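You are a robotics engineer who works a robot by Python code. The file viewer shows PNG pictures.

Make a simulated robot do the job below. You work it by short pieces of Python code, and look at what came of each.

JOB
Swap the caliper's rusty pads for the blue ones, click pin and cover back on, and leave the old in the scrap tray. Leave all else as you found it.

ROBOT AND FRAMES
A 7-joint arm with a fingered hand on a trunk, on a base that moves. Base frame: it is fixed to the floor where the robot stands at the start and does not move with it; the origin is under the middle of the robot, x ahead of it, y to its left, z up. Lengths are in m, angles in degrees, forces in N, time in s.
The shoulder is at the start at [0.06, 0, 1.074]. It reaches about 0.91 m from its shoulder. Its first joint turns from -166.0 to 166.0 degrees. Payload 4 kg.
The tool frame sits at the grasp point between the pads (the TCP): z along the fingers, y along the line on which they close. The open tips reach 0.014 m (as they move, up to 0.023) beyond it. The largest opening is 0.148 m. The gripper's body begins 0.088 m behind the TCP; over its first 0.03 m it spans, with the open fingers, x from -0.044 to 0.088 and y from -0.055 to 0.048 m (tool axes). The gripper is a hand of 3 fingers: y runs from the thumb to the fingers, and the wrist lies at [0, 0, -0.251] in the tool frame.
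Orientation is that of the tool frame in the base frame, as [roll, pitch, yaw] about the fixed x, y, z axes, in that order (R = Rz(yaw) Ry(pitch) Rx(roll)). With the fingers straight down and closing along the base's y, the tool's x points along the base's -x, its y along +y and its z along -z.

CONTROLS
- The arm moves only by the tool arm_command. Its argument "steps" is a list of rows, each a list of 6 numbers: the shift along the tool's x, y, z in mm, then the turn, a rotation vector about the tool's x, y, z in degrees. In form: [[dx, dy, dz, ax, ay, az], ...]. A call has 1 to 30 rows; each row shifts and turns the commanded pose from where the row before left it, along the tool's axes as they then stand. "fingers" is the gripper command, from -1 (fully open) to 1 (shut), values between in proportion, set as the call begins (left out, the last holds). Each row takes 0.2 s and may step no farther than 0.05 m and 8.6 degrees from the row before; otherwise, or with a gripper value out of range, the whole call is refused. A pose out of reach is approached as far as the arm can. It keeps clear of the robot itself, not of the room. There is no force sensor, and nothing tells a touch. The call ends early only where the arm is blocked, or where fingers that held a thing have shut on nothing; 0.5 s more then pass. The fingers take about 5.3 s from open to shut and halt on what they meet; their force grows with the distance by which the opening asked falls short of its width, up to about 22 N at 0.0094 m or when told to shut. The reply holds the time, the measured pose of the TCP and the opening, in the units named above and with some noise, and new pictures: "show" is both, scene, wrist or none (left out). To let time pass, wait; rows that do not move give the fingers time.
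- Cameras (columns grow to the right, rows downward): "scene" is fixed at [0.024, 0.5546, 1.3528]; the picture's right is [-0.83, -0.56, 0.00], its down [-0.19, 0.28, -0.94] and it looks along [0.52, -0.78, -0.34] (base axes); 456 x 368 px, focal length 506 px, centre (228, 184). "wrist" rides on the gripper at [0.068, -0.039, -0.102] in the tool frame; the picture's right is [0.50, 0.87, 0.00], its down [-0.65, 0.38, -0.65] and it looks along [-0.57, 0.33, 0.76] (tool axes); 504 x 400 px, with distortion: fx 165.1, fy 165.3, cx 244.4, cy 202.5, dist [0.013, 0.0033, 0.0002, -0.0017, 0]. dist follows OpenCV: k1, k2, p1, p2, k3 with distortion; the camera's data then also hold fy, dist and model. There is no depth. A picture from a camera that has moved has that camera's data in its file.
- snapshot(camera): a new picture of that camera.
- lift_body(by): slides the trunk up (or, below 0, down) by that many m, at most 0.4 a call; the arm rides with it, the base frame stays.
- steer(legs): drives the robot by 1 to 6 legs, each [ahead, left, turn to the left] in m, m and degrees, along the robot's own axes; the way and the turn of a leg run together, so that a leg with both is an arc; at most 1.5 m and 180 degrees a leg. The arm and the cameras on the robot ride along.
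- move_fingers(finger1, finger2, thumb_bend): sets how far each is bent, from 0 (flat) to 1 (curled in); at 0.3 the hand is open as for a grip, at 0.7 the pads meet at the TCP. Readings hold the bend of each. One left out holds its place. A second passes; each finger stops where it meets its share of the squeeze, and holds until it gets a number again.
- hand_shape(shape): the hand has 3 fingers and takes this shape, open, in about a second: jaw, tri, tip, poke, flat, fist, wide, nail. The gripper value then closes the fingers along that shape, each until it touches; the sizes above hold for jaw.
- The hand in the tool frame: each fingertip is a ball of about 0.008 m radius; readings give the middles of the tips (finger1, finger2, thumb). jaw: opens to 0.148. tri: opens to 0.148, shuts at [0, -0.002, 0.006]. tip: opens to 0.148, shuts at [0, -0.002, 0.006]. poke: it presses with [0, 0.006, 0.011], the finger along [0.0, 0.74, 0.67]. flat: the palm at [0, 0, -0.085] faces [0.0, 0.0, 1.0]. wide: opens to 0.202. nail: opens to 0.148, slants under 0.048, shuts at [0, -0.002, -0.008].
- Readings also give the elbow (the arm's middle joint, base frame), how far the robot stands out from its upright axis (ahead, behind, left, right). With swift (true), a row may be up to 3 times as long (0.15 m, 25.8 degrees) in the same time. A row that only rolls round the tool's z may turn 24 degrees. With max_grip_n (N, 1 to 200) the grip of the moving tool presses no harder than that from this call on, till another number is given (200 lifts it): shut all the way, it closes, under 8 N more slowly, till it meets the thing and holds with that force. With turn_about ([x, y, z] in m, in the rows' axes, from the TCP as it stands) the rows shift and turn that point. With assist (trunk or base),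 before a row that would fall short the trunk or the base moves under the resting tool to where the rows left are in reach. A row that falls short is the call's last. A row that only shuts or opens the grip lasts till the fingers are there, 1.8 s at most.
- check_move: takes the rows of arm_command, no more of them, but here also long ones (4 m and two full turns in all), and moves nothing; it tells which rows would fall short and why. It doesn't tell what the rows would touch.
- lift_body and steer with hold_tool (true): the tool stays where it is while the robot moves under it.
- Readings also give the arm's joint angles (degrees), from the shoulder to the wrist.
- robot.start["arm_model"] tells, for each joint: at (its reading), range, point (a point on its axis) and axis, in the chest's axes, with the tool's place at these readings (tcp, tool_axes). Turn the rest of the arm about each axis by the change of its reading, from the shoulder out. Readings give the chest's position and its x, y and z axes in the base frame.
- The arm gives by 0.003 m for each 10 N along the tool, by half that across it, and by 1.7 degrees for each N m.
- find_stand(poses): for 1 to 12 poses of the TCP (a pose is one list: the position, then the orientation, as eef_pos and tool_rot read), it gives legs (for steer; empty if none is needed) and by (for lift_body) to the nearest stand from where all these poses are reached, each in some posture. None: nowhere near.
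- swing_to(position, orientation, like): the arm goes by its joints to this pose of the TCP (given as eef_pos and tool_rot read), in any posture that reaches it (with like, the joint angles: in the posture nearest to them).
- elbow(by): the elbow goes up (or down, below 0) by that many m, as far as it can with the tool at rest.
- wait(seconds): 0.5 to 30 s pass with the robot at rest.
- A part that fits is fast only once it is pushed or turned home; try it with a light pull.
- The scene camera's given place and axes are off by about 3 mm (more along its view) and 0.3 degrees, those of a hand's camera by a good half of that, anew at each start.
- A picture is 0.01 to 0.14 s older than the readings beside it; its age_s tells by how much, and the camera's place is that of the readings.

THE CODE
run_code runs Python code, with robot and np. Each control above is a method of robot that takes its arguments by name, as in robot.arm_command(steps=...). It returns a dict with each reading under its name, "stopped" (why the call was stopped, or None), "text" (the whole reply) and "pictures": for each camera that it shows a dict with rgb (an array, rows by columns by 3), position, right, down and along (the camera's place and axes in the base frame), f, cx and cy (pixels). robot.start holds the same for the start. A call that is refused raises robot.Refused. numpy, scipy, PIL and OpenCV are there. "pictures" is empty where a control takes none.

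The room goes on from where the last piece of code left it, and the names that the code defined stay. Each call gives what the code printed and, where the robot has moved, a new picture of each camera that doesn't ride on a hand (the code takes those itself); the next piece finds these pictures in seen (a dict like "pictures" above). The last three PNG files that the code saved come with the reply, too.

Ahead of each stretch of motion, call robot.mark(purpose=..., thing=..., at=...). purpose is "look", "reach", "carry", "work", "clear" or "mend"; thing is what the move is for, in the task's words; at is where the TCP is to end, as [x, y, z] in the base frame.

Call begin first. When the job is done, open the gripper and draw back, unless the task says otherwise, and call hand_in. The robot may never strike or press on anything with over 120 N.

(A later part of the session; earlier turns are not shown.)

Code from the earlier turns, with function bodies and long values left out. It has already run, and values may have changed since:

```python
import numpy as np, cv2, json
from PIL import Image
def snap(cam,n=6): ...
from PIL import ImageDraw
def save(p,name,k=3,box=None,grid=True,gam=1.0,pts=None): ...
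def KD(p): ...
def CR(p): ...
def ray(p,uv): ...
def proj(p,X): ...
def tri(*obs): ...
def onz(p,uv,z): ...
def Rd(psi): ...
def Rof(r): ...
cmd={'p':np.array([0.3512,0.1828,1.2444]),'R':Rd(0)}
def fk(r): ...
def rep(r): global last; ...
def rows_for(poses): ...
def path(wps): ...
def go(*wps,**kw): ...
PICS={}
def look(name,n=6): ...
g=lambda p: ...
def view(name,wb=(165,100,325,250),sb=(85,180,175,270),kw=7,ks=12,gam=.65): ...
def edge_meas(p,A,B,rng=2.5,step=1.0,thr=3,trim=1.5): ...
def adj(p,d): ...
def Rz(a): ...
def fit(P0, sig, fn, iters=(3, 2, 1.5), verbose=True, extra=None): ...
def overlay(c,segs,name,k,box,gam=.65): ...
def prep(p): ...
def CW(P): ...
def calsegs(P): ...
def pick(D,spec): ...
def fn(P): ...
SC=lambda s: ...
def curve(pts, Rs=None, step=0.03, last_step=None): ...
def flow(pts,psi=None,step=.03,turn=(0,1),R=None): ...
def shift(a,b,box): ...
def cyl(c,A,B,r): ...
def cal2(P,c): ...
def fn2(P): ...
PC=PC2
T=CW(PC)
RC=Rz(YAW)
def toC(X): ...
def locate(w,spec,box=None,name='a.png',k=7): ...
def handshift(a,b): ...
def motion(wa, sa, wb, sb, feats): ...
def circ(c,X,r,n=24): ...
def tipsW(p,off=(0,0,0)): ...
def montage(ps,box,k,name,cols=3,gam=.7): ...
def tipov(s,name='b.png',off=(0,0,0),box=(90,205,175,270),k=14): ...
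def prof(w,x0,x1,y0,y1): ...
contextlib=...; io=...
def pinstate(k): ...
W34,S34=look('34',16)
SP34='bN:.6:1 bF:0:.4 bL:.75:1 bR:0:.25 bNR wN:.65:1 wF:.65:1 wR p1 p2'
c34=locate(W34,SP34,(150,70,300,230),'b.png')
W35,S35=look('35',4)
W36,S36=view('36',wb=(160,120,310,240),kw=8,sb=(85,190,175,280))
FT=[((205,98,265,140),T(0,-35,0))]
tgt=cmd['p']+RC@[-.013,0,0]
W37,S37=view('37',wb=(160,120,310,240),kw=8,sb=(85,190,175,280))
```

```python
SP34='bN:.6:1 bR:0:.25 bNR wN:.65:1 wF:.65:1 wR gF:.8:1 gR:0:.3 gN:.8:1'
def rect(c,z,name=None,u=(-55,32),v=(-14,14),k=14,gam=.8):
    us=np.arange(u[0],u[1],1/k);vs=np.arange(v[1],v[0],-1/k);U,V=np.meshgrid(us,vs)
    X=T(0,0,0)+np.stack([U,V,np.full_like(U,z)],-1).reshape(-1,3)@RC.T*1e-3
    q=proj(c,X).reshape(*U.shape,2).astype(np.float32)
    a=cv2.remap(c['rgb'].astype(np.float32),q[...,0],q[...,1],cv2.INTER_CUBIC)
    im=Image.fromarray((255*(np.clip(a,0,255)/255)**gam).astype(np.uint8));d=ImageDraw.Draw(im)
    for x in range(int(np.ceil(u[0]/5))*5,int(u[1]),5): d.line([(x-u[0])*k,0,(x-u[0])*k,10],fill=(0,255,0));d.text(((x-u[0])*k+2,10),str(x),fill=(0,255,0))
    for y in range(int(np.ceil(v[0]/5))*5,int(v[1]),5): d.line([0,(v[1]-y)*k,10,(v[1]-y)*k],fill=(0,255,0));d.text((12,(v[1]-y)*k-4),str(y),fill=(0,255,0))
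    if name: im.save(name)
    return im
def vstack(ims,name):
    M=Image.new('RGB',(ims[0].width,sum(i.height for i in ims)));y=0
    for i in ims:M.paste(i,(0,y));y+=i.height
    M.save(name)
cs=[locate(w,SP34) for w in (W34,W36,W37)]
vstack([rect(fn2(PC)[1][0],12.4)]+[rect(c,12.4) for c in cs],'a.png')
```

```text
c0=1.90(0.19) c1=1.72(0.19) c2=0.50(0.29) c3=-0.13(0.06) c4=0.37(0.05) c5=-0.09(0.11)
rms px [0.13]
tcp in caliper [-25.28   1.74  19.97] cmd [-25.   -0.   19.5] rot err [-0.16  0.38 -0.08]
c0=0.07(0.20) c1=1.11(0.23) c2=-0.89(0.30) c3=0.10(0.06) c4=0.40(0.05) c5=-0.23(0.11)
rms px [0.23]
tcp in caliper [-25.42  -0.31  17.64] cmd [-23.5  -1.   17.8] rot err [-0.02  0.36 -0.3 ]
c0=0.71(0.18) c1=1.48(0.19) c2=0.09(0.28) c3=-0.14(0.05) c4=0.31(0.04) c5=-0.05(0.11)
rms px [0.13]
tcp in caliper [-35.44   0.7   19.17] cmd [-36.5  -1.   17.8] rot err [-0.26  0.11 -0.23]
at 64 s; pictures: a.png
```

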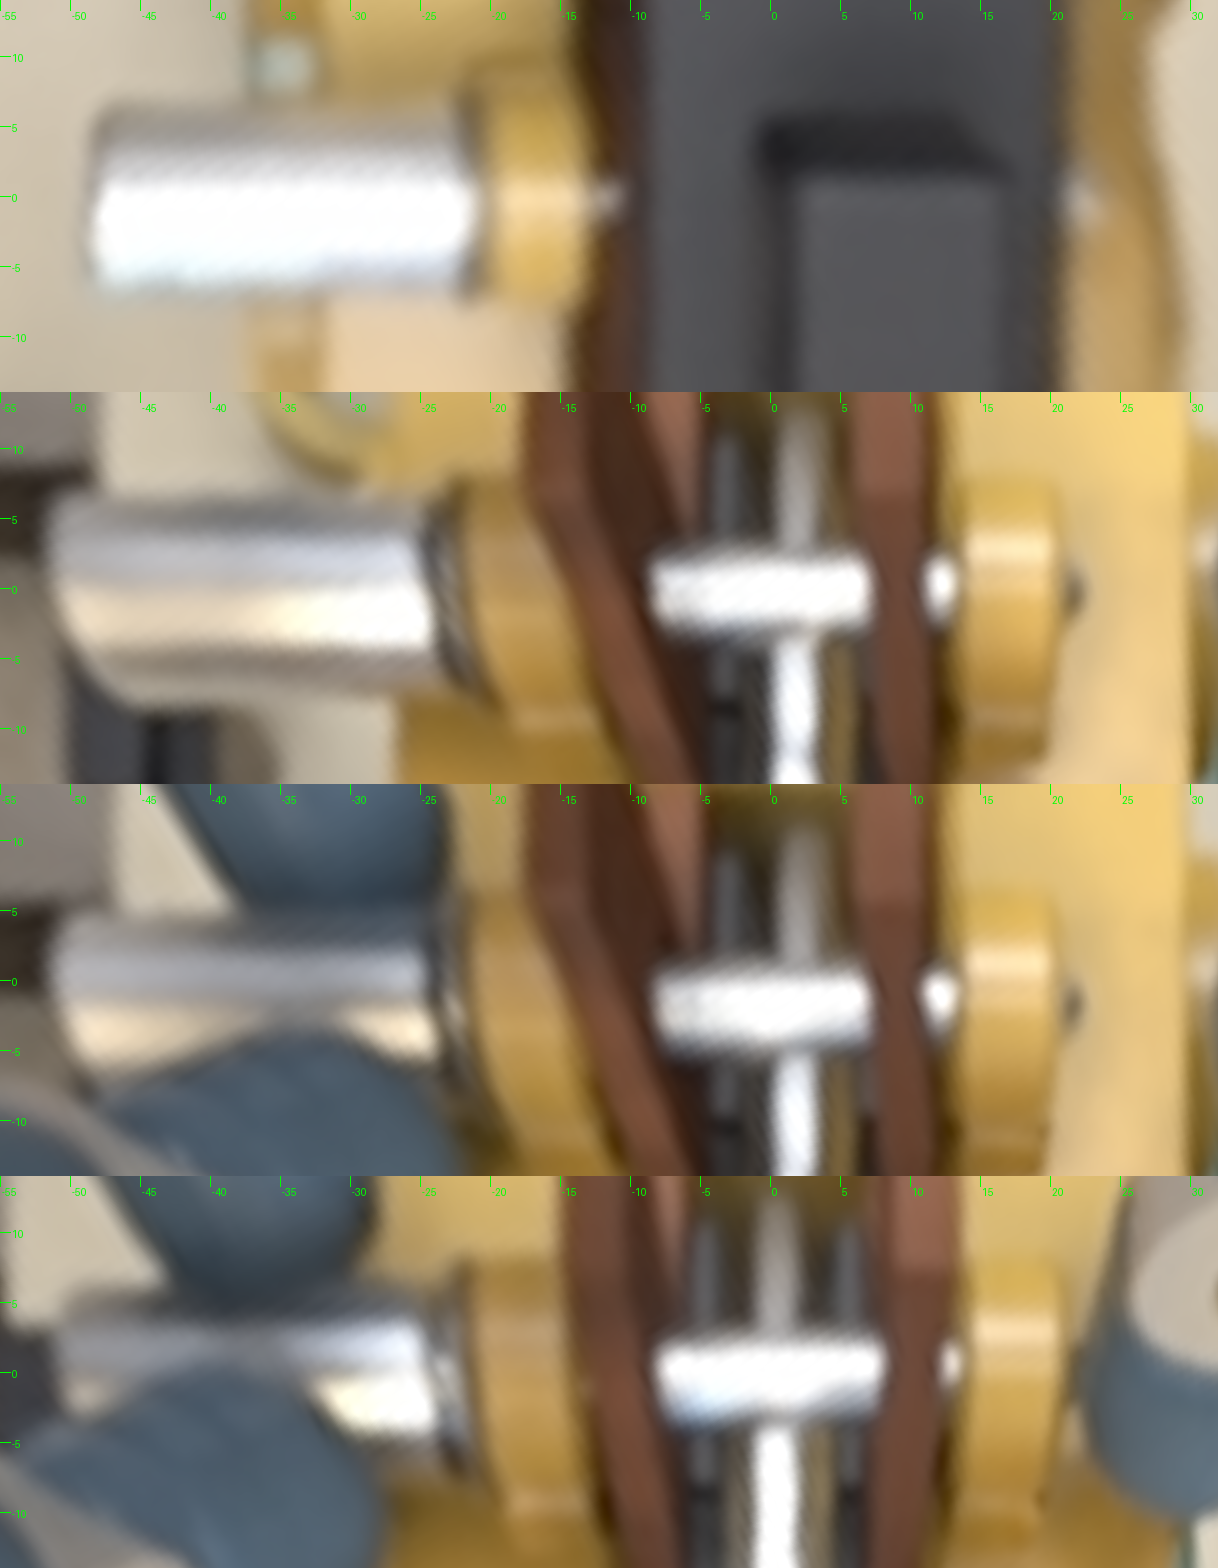

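```python
robot.mark(purpose='work',thing='pin',at=list(map(float,cmd['p'])))
rep(robot.move_fingers(thumb_bend=0.425))
W38,S38=view('38',wb=(160,120,310,240),kw=8,sb=(85,190,175,280))
motion(W37,S37,W38,S38,[((195,92,255,134),T(0,-35,0))])
c38=locate(W38,SP34)
vstack([rect(c,12.4) for c in (cs[-1],c38)],'c.png')
```

```text
t 64.9 stop None pos [0.5276, 0.0369, 1.0081] rot [-179.3, -0.1, -95.5] err mm [ 1.4 -0.5  2.5] fk [ 3.5 -0.4  3.4] gap 0.0471 bend [0.7, 0.7, 0.45]
   tips [[10.2, 1.4, 3.4], [-11.1, 2.5, 4.1], [0.5, -60.1, 7.3]] q [-2.8, 22.2, 2.2, 94.4, -1.1, 62.6, -169.3] chest [0.0011, 0.0008, 1.074]
cam in cmd tool [  69.7  -40.1 -105.8]
scene shift (array([-0.1092, -0.9091]), 0.987) commanded [0. 0.]
(array([2.3956, 1.4838], dtype=float32), 0.983)
moved [ 1.71 -0.43  1.05] cmd [0. 0. 0.]
c0=0.68(0.19) c1=0.92(0.23) c2=-1.27(0.30) c3=0.23(0.06) c4=0.30(0.05) c5=-0.14(0.11)
rms px [0.22]
tcp in caliper [-33.66  -1.19  19.78] cmd [-36.5  -1.   17.8] rot err [ 0.08 -0.37 -0.45]
at 65 s; pictures: scene, a.png, b.png, c.png
```

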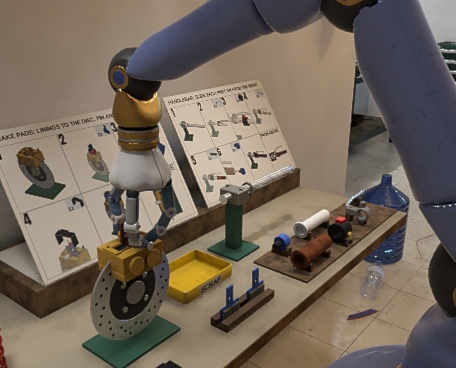

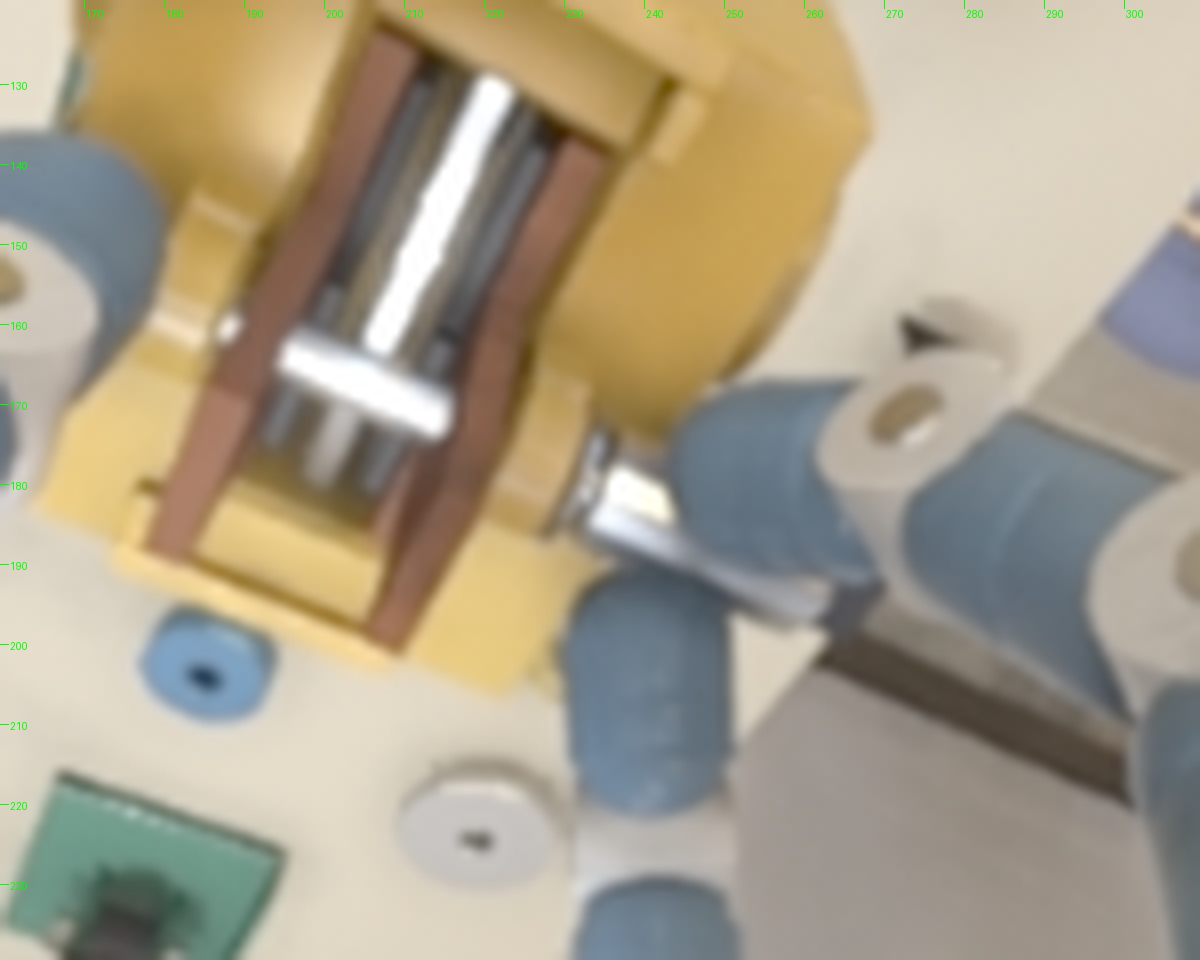

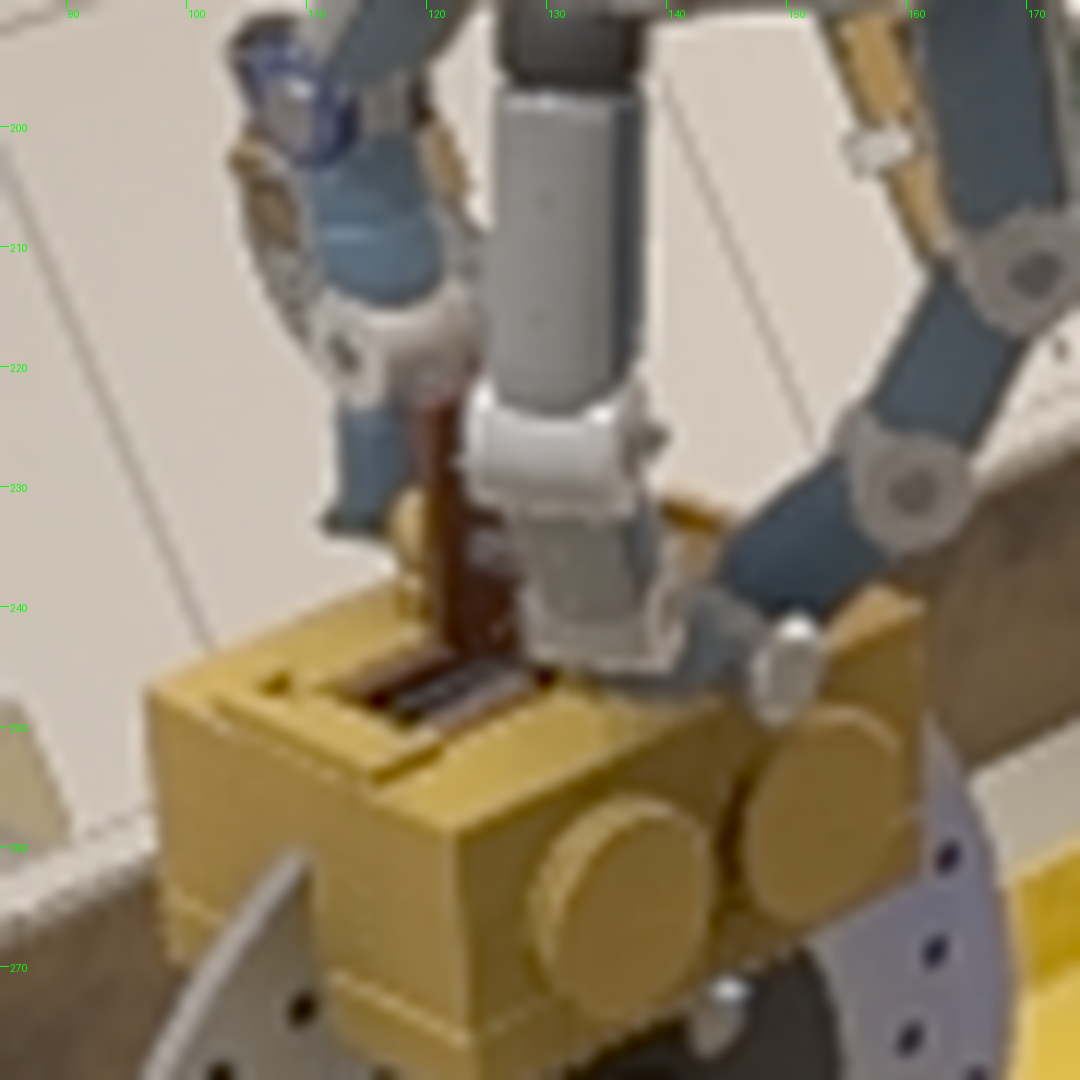

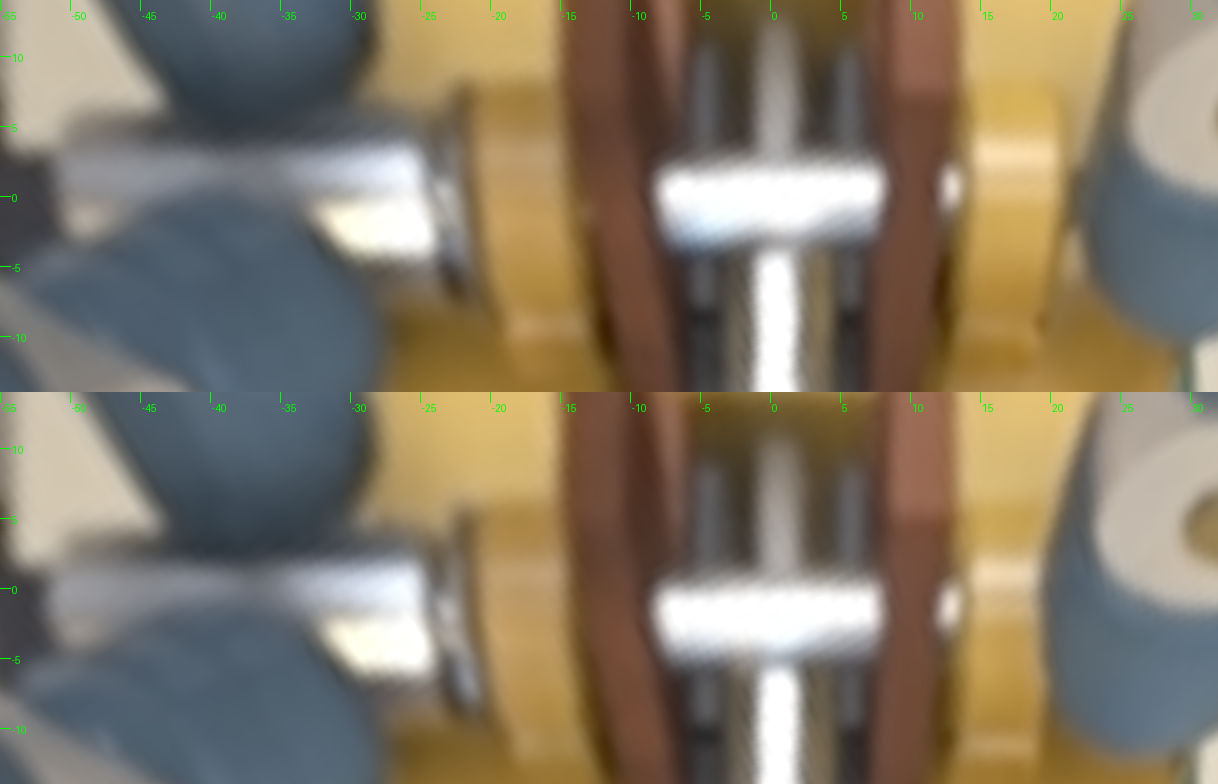

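```python
robot.mark(purpose='work',thing='pin',at=list(map(float,cmd['p'])))
rep(robot.move_fingers(thumb_bend=0.3))
W39,S39=look('39',8)
rep(robot.wait(seconds=2))
W40,S40=view('40',wb=(160,120,310,240),kw=8,sb=(85,190,175,280))
c39=locate(W39,SP34);c40=locate(W40,SP34)
vstack([rect(c,12.4) for c in (cs[-1],c39,c40)],'c.png')
```

```text
t 66.2 stop None pos [0.5271, 0.0367, 1.0091] rot [-179.7, 0.0, -95.4] err mm [ 0.9 -0.7  3.5] fk [ 0.5 -0.   1.3] gap 0.0659 bend [0.71, 0.7, 0.33]
   tips [[9.7, 0.4, 2.8], [-11.5, 0.0, 2.8], [-0.3, -81.2, 6.3]] q [-2.8, 22.4, 2.2, 94.5, -1.0, 63.0, -169.5] chest [0.0007, 0.001, 1.074]
t 68.2 stop None pos [0.5271, 0.0367, 1.0091] rot [-179.8, 0.0, -95.4] err mm [ 0.9 -0.7  3.5] fk [ 0.5 -0.   1.3] gap 0.072 bend [0.71, 0.7, 0.32]
   tips [[9.7, 0.4, 2.8], [-11.5, 0.0, 2.8], [0.3, -87.1, 3.9]] q [-2.8, 22.4, 2.2, 94.5, -1.0, 63.0, -169.5] chest [0.0007, 0.001, 1.074]
cam in cmd tool [  67.5  -37.9 -104.3]
c0=1.47(0.18) c1=1.54(0.19) c2=0.13(0.28) c3=-0.20(0.05) c4=0.32(0.05) c5=-0.06(0.11)
rms px [0.12]
tcp in caliper [-36.19   0.89  19.55] cmd [-36.5  -1.   17.8] rot err [-0.22  0.09 -0.29]
c0=1.42(0.18) c1=1.54(0.18) c2=0.09(0.28) c3=-0.20(0.05) c4=0.32(0.05) c5=-0.06(0.11)
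rms px [0.13]
tcp in caliper [-36.19   0.88  19.54] cmd [-36.5  -1.   17.8] rot err [-0.22  0.12 -0.29]
at 68 s; pictures: scene, a.png, b.png, c.png
```

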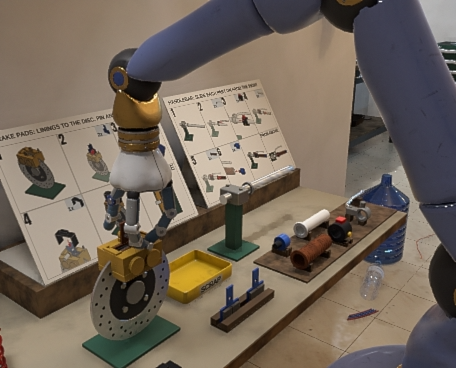

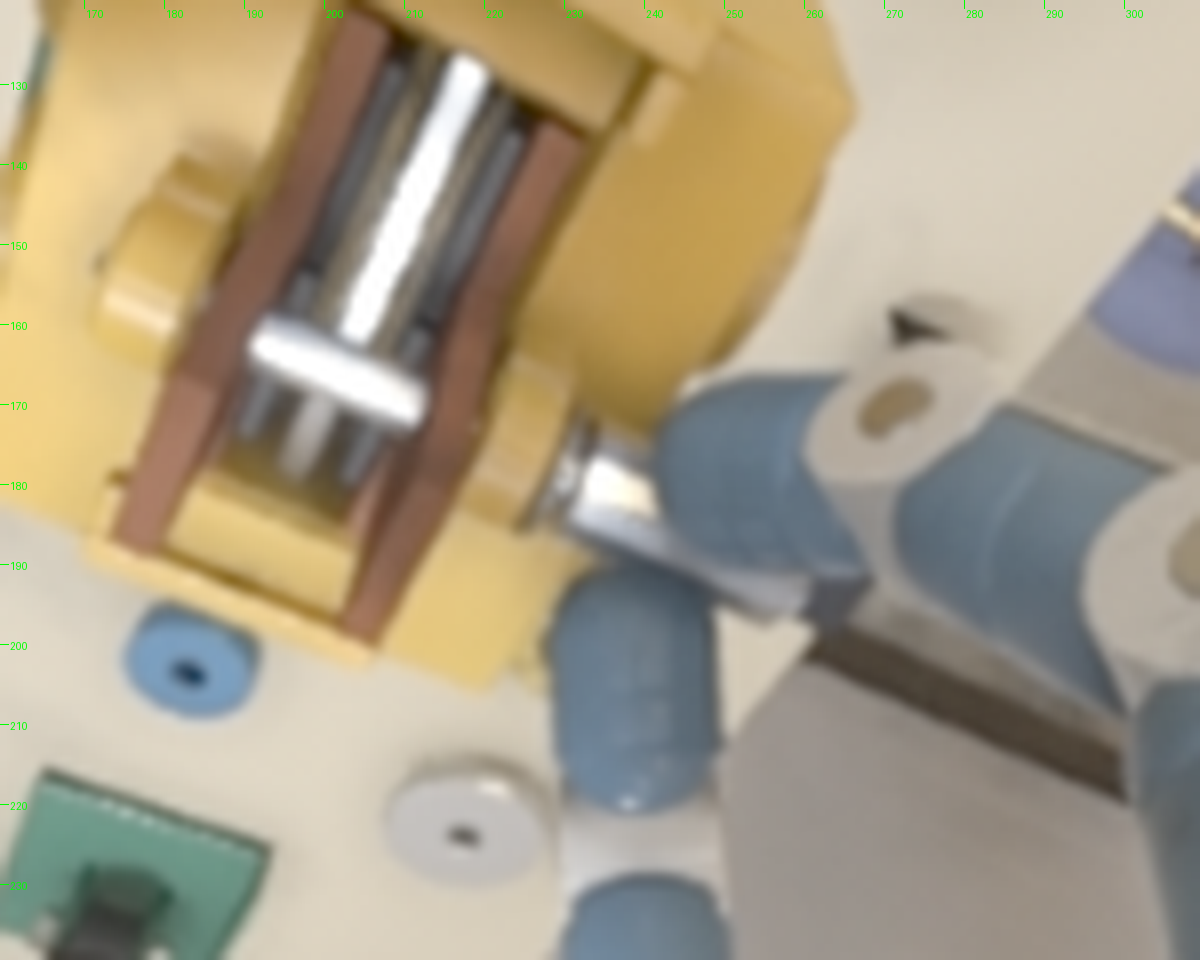

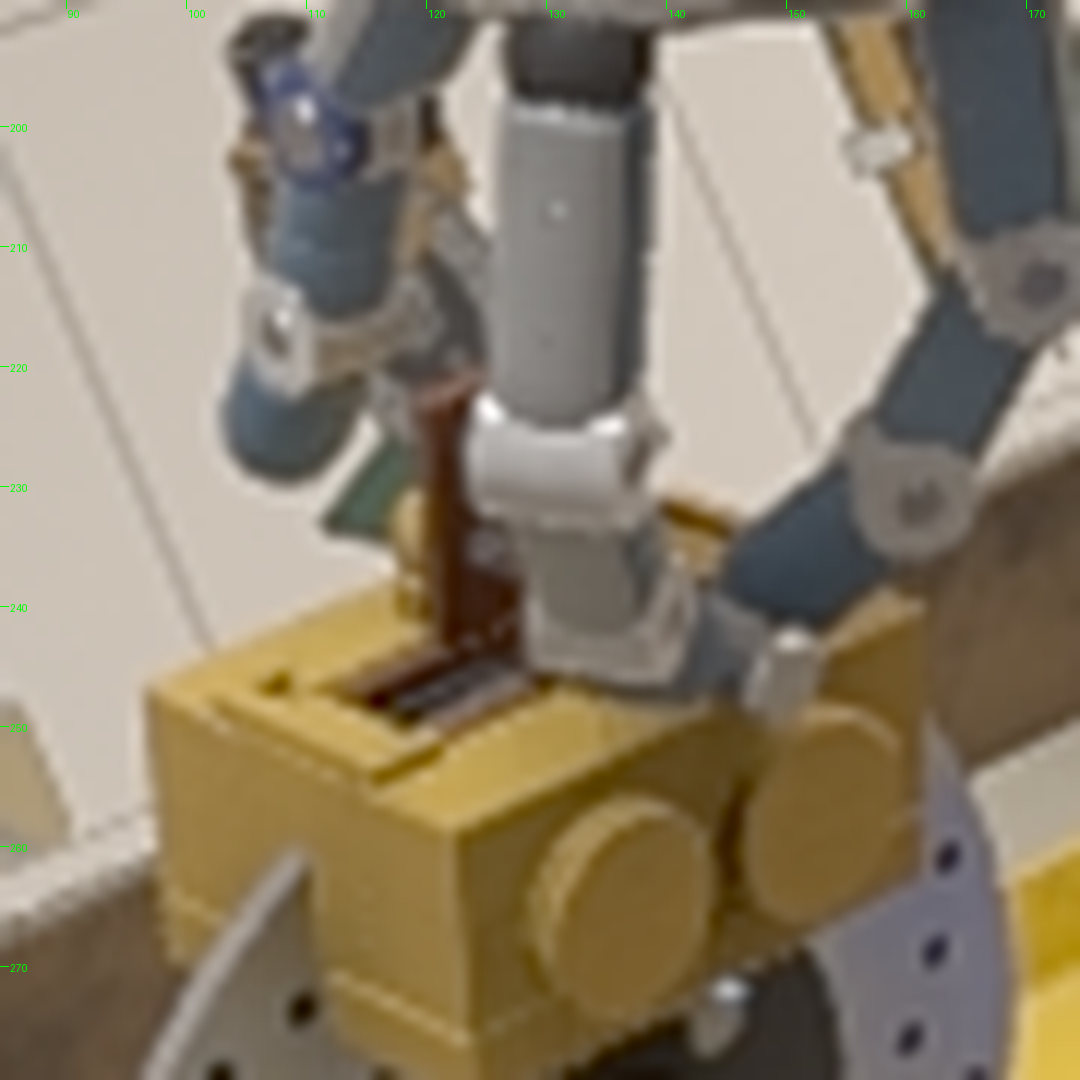

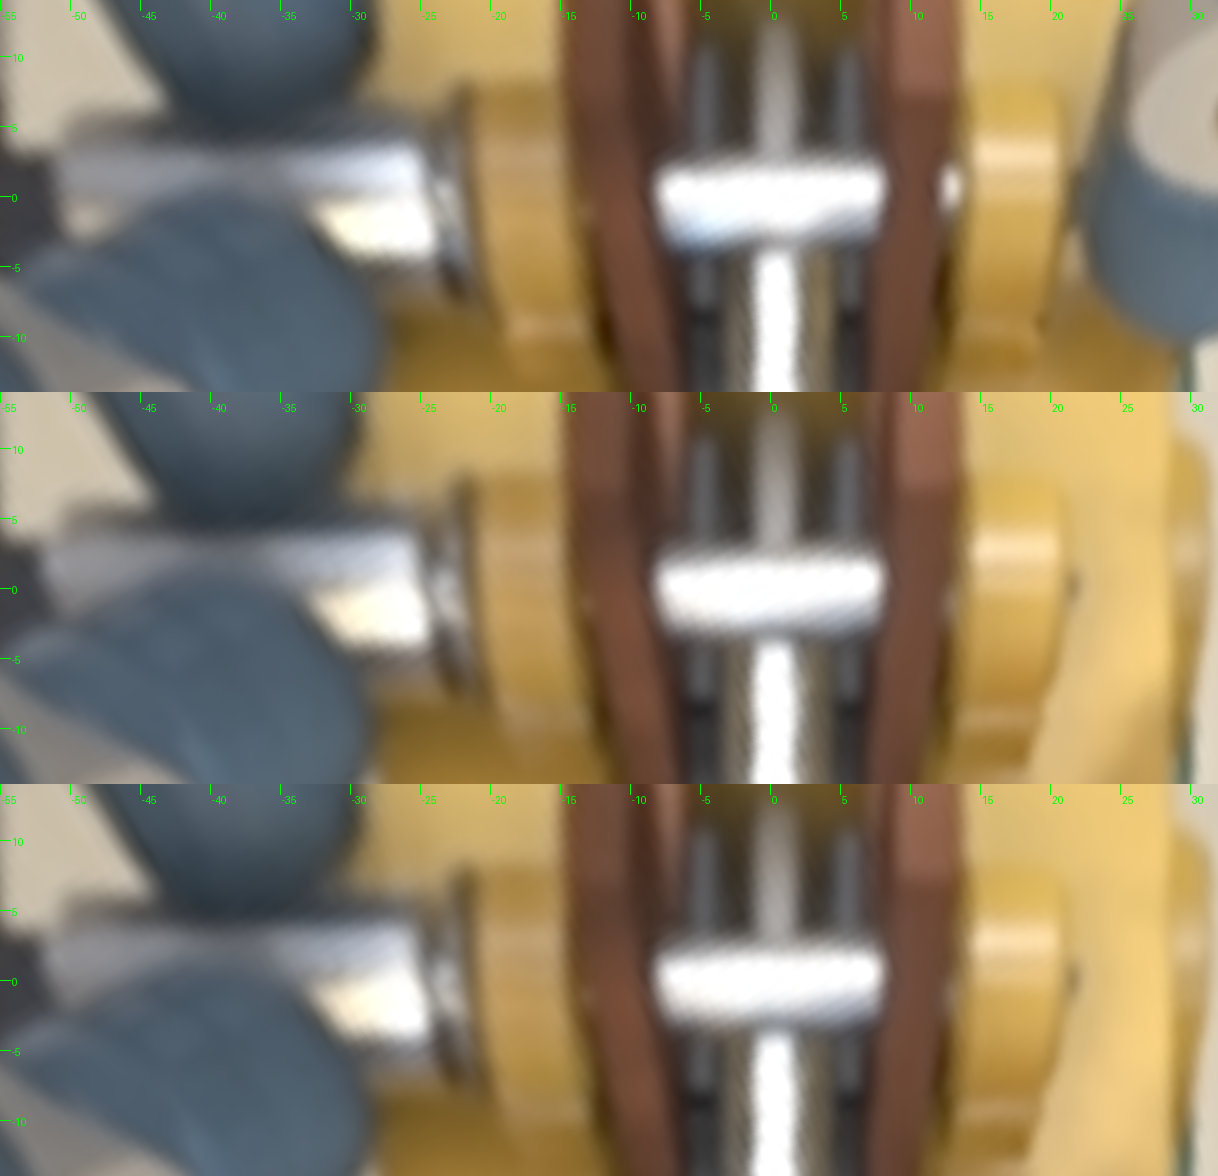

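```python
def st(k,n=4):
    w,s=look(k,n)
    with contextlib.redirect_stdout(io.StringIO()): c=locate(w,SP34)
    print(k,'tcp',toC(c['tcp']).round(1),'lag',(toC(c['tcp'])-toC(w['cmd']['p'])).round(1));return c
tgt=T(-30.5,-0.5,14.5)
robot.mark(purpose='mend',thing='pin',at=list(map(float,tgt)))
rep(robot.move_fingers(finger1=0.64,finger2=0.64))
go((tgt,None,.003))
c41=st('41')
rep(robot.move_fingers(finger1=0.8,finger2=0.8))
c42=st('42')
tgt=cmd['p']+RC@[-.008,0,0]
robot.mark(purpose='work',thing='pin',at=list(map(float,tgt)))
go((tgt,None,.002))
c43=st('43')
rep(robot.move_fingers(finger1=0.85,finger2=0.85))
c44=st('44')
vstack([rect(c,12.4) for c in (c41,c42,c43,c44)],'c.png')
save(PICS['44'][1],'b.png',12,(85,190,175,280),gam=.65)
```

```text
t 69.4 stop None pos [0.5245, 0.0365, 1.0058] rot [179.9, 0.0, -95.2] err mm [-1.7 -0.9  0.2] fk [-0.2 -1.6  1.1] gap 0.0822 bend [0.64, 0.64, 0.3]
   tips [[16.9, 9.5, 5.9], [-17.0, 8.9, 5.9], [0.7, -86.9, 4.6]] q [-2.8, 22.4, 2.2, 94.6, -1.0, 63.0, -169.5] chest [0.0007, -0.0005, 1.0742]
t 70.4 stop None pos [0.5316, 0.0367, 1.0031] rot [179.8, 0.0, -95.2] err mm [-0.6 -0.6  0.8] fk [ 0.5 -1.4  0.7] gap 0.0829 bend [0.64, 0.64, 0.3]
   tips [[16.6, 9.7, 6.1], [-16.1, 10.0, 6.3], [0.7, -86.9, 4.6]] q [-2.7, 23.7, 2.3, 93.3, -1.1, 63.0, -169.5] chest [0.0007, -0.0005, 1.0742]
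   extra {"joints allow a turn about the tool's z of": [360.0, -10.0]}
41 tcp [-30.9   0.6  13.7] lag [-0.4  1.1 -0.8]
t 71.3 stop None pos [0.53, 0.0377, 1.0022] rot [179.8, 0.0, -95.2] err mm [-2.2  0.4 -0.1] fk [-1.7 -1.  -0. ] gap 0.0777 bend [0.68, 0.69, 0.3]
   tips [[12.2, 5.3, 4.5], [-11.1, 4.8, 3.2], [0.7, -86.9, 4.6]] q [-2.7, 23.6, 2.3, 93.6, -1.0, 63.0, -169.5] chest [0.0002, -0.0004, 1.0741]
42 tcp [-32.7   0.8  13.6] lag [-2.2  1.3 -0.9]
t 72.4 stop None pos [0.5252, 0.0363, 1.0016] rot [-180.0, 0.0, -95.1] err mm [ 0.9 -1.7 -0.7] fk [ 2.3 -1.8 -0.2] gap 0.0738 bend [0.7, 0.7, 0.3]
   tips [[12.3, 2.2, 3.1], [-12.5, 0.8, 1.7], [0.7, -86.9, 4.6]] q [-2.7, 22.6, 2.4, 95.1, -1.1, 62.2, -169.4] chest [0.0012, -0.0005, 1.0741]
   extra {"joints allow a turn about the tool's z of": [360.0, -10.0]}
43 tcp [-36.8  -0.1  13.5] lag [ 1.7  0.4 -1. ]
t 73.2 stop None pos [0.5244, 0.0367, 1.0019] rot [179.9, 0.0, -95.1] err mm [ 0.1 -1.3 -0.4] fk [ 1.  -2.5 -0.7] gap 0.0728 bend [0.7, 0.7, 0.3]
   tips [[11.7, 0.6, 2.6], [-11.9, 0.5, 1.6], [0.7, -86.9, 4.6]] q [-2.6, 22.6, 2.4, 95.2, -1.1, 62.3, -169.5] chest [0.0009, -0.0004, 1.0741]
44 tcp [-38.1  -0.5  13.6] lag [ 0.4 -0.  -0.9]
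at 73 s; pictures: scene, c.png, b.png
```

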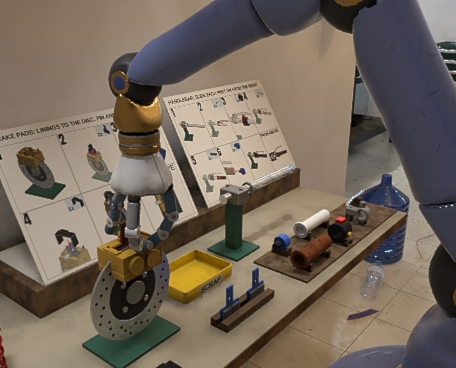

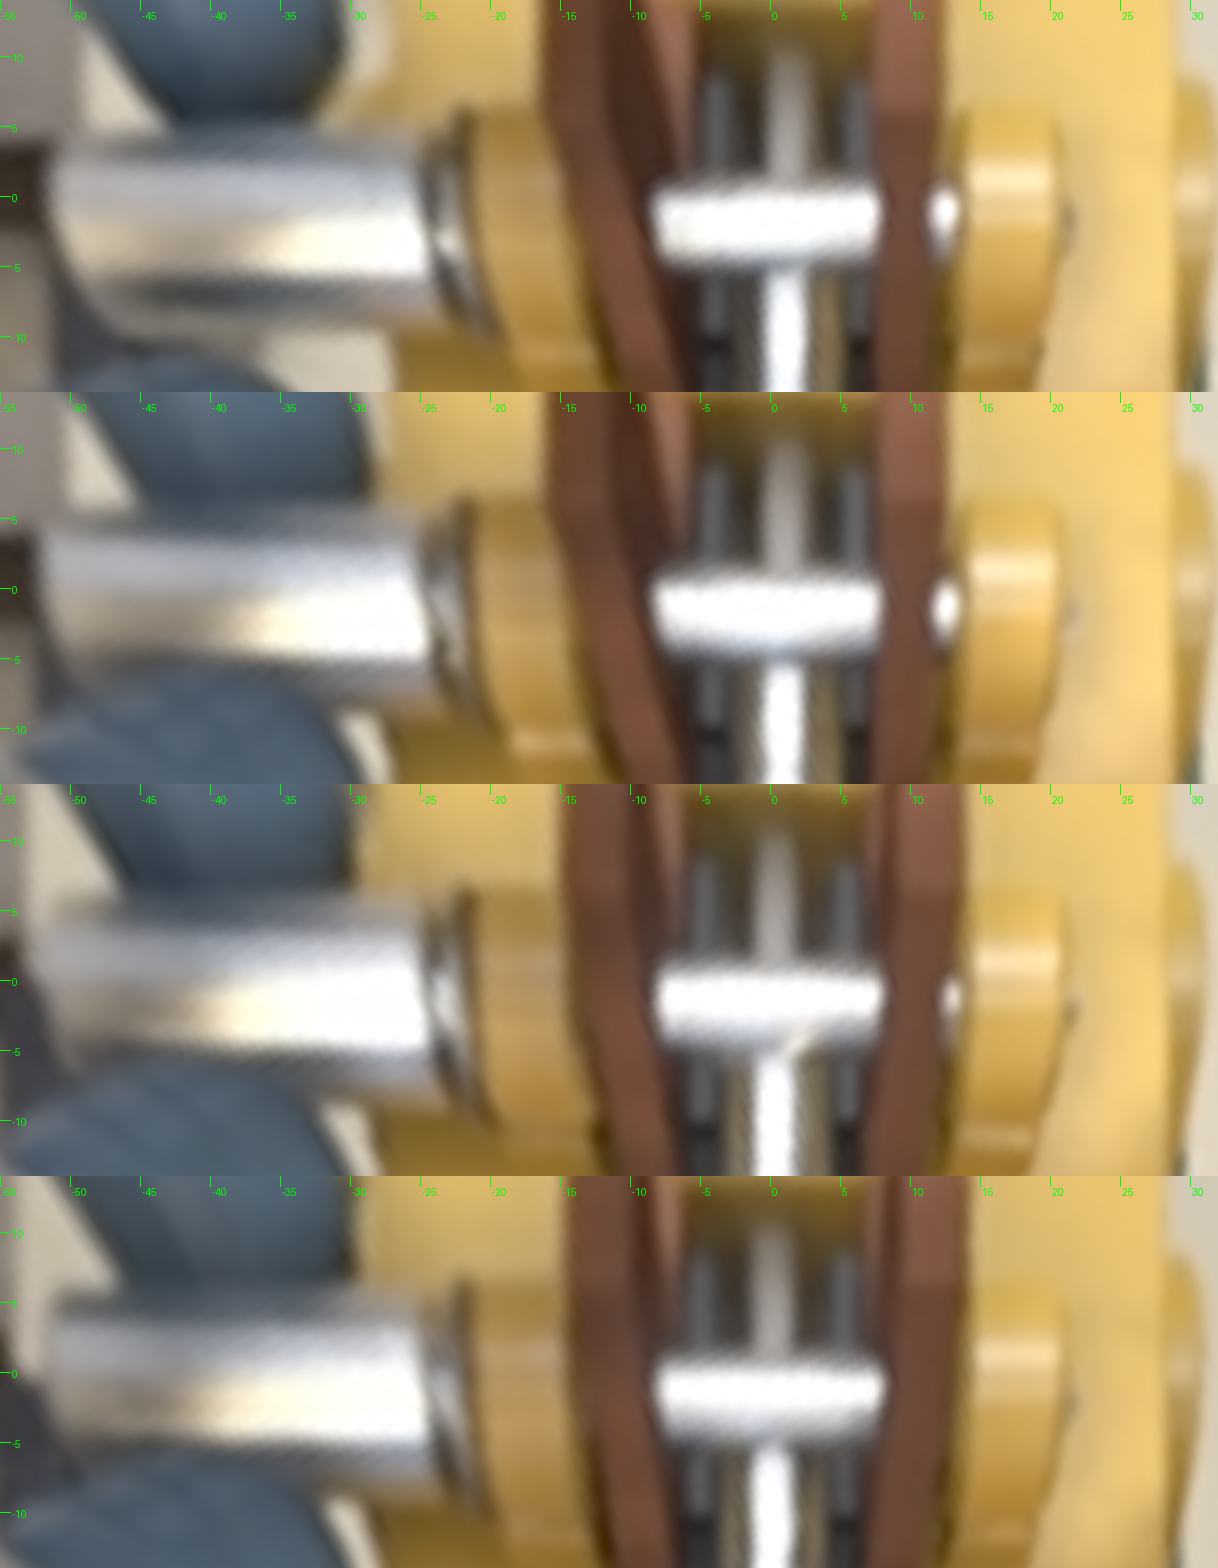

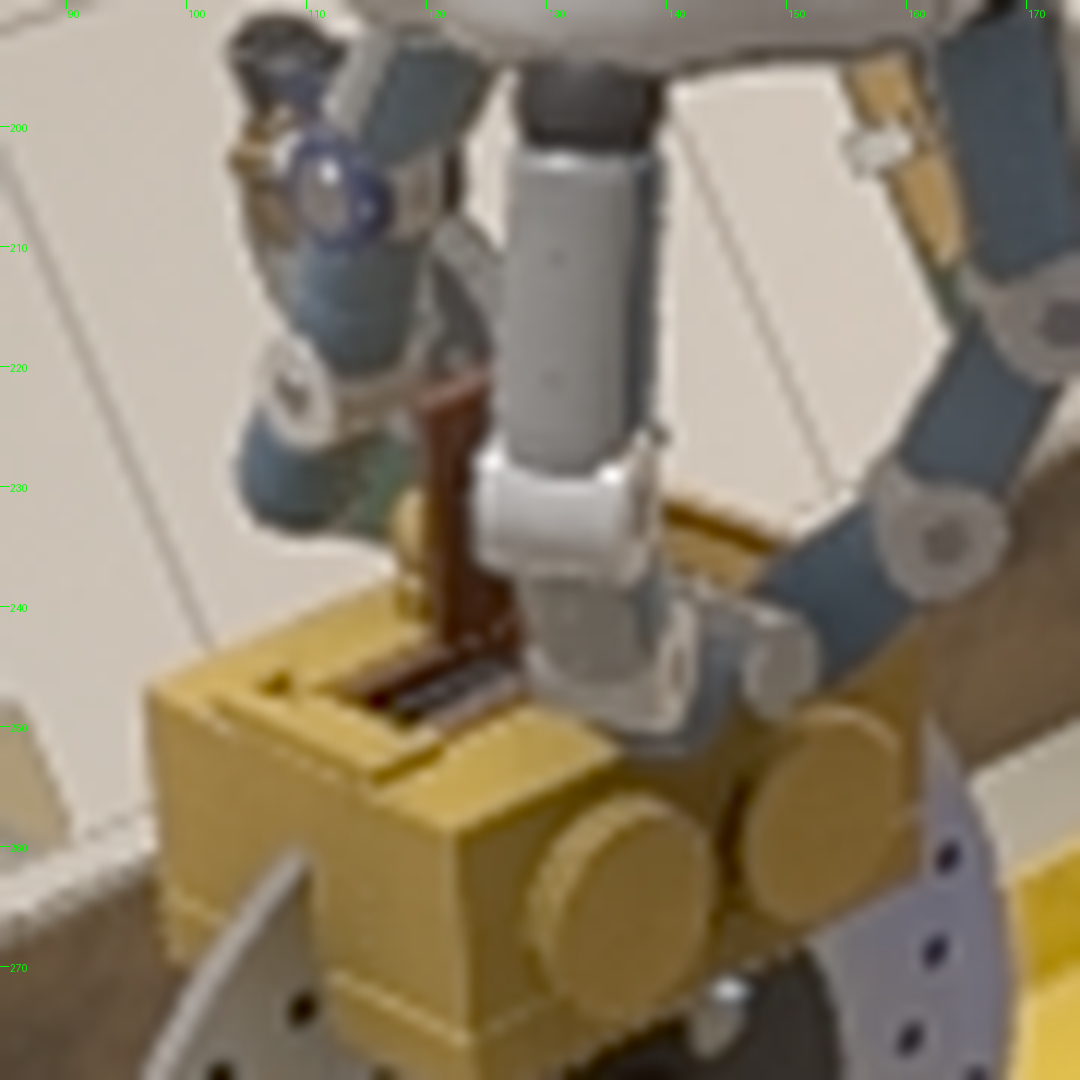

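```python
tgt=cmd['p']+RC@[-.005,0,0]
robot.mark(purpose='work',thing='pin',at=list(map(float,tgt)))
go((tgt,None,.0017))
c45=st('45')
vstack([rect(c,12.4,u=(-62,32)) for c in (c44,c45)],'c.png')
save(PICS['45'][1],'b.png',12,(85,190,175,280),gam=.65)
```

```text
t 74.2 stop None pos [0.5226, 0.0388, 1.0019] rot [-180.0, -0.1, -95.2] err mm [ 3.3  0.3 -0.4] fk [ 2.  -0.1 -0.1] gap 0.0708 bend [0.71, 0.71, 0.3]
   tips [[11.6, -2.8, 2.6], [-12.3, -1.2, 1.2], [0.7, -86.9, 4.6]] q [-2.8, 22.0, 2.5, 96.1, -1.1, 61.9, -169.1] chest [0.0005, 0.0004, 1.0749]
   extra {"joints allow a turn about the tool's z of": [360.0, -10.0]}
45 tcp [-40.5   0.9  12.4] lag [ 3.   1.4 -2.1]
at 74 s; pictures: scene, c.png, b.png
```

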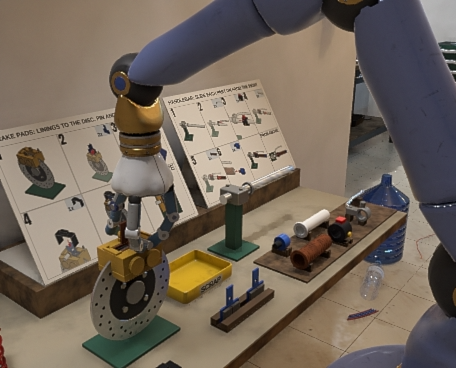

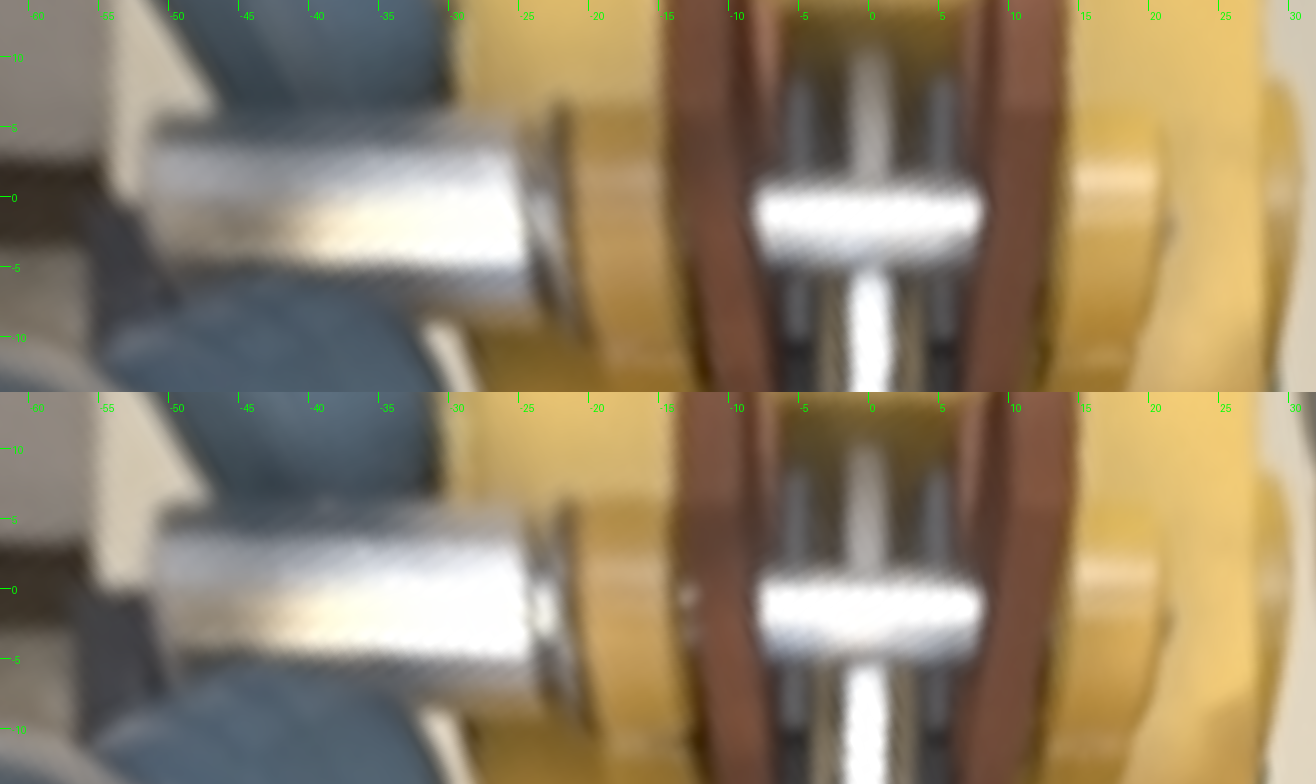

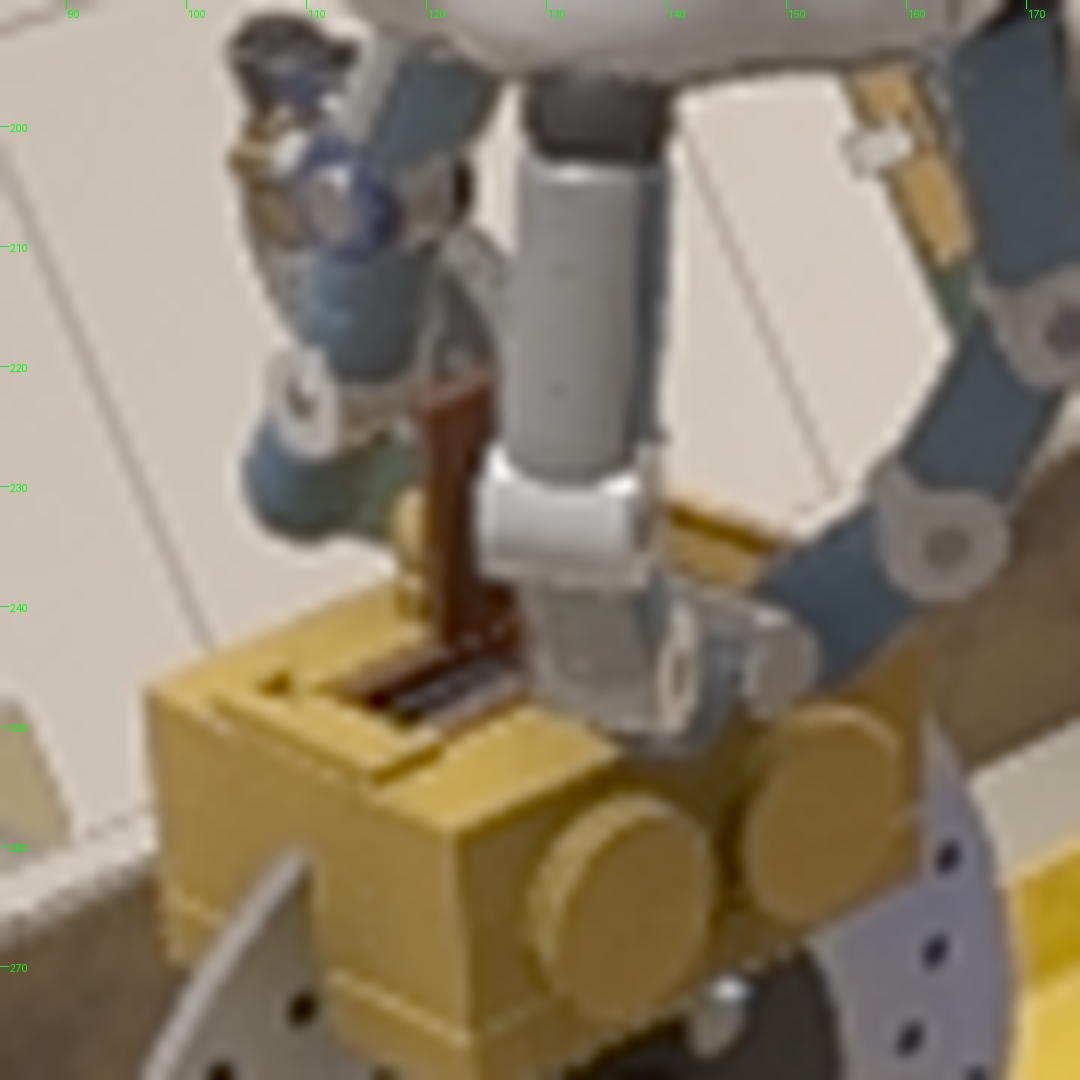

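```python
tgt=cmd['p']+RC@[-.003,0,-.001]
robot.mark(purpose='work',thing='pin',at=list(map(float,tgt)))
go((tgt,None,.0012))
c46=st('46')
vstack([rect(c,12.4,u=(-62,32)) for c in (c45,c46)],'c.png')
save(PICS['46'][1],'b.png',12,(85,190,175,280),gam=.65)
```

```text
t 74.9 stop None pos [0.518, 0.0387, 0.9997] rot [-180.0, -0.1, -95.2] err mm [ 1.7 -0.  -1.6] fk [ 2.6 -0.4  0.6] gap 0.0696 bend [0.71, 0.71, 0.3]
   tips [[10.6, -3.3, 1.7], [-12.1, -2.1, 0.6], [0.7, -86.9, 4.6]] q [-2.8, 21.6, 2.5, 96.8, -1.1, 61.5, -169.1] chest [0.0003, 0.0004, 1.075]
   extra {"joints allow a turn about the tool's z of": [360.0, -10.0]}
46 tcp [-43.3   0.4  11.7] lag [ 3.2  0.9 -1.8]
at 75 s; pictures: scene, c.png, b.png
```

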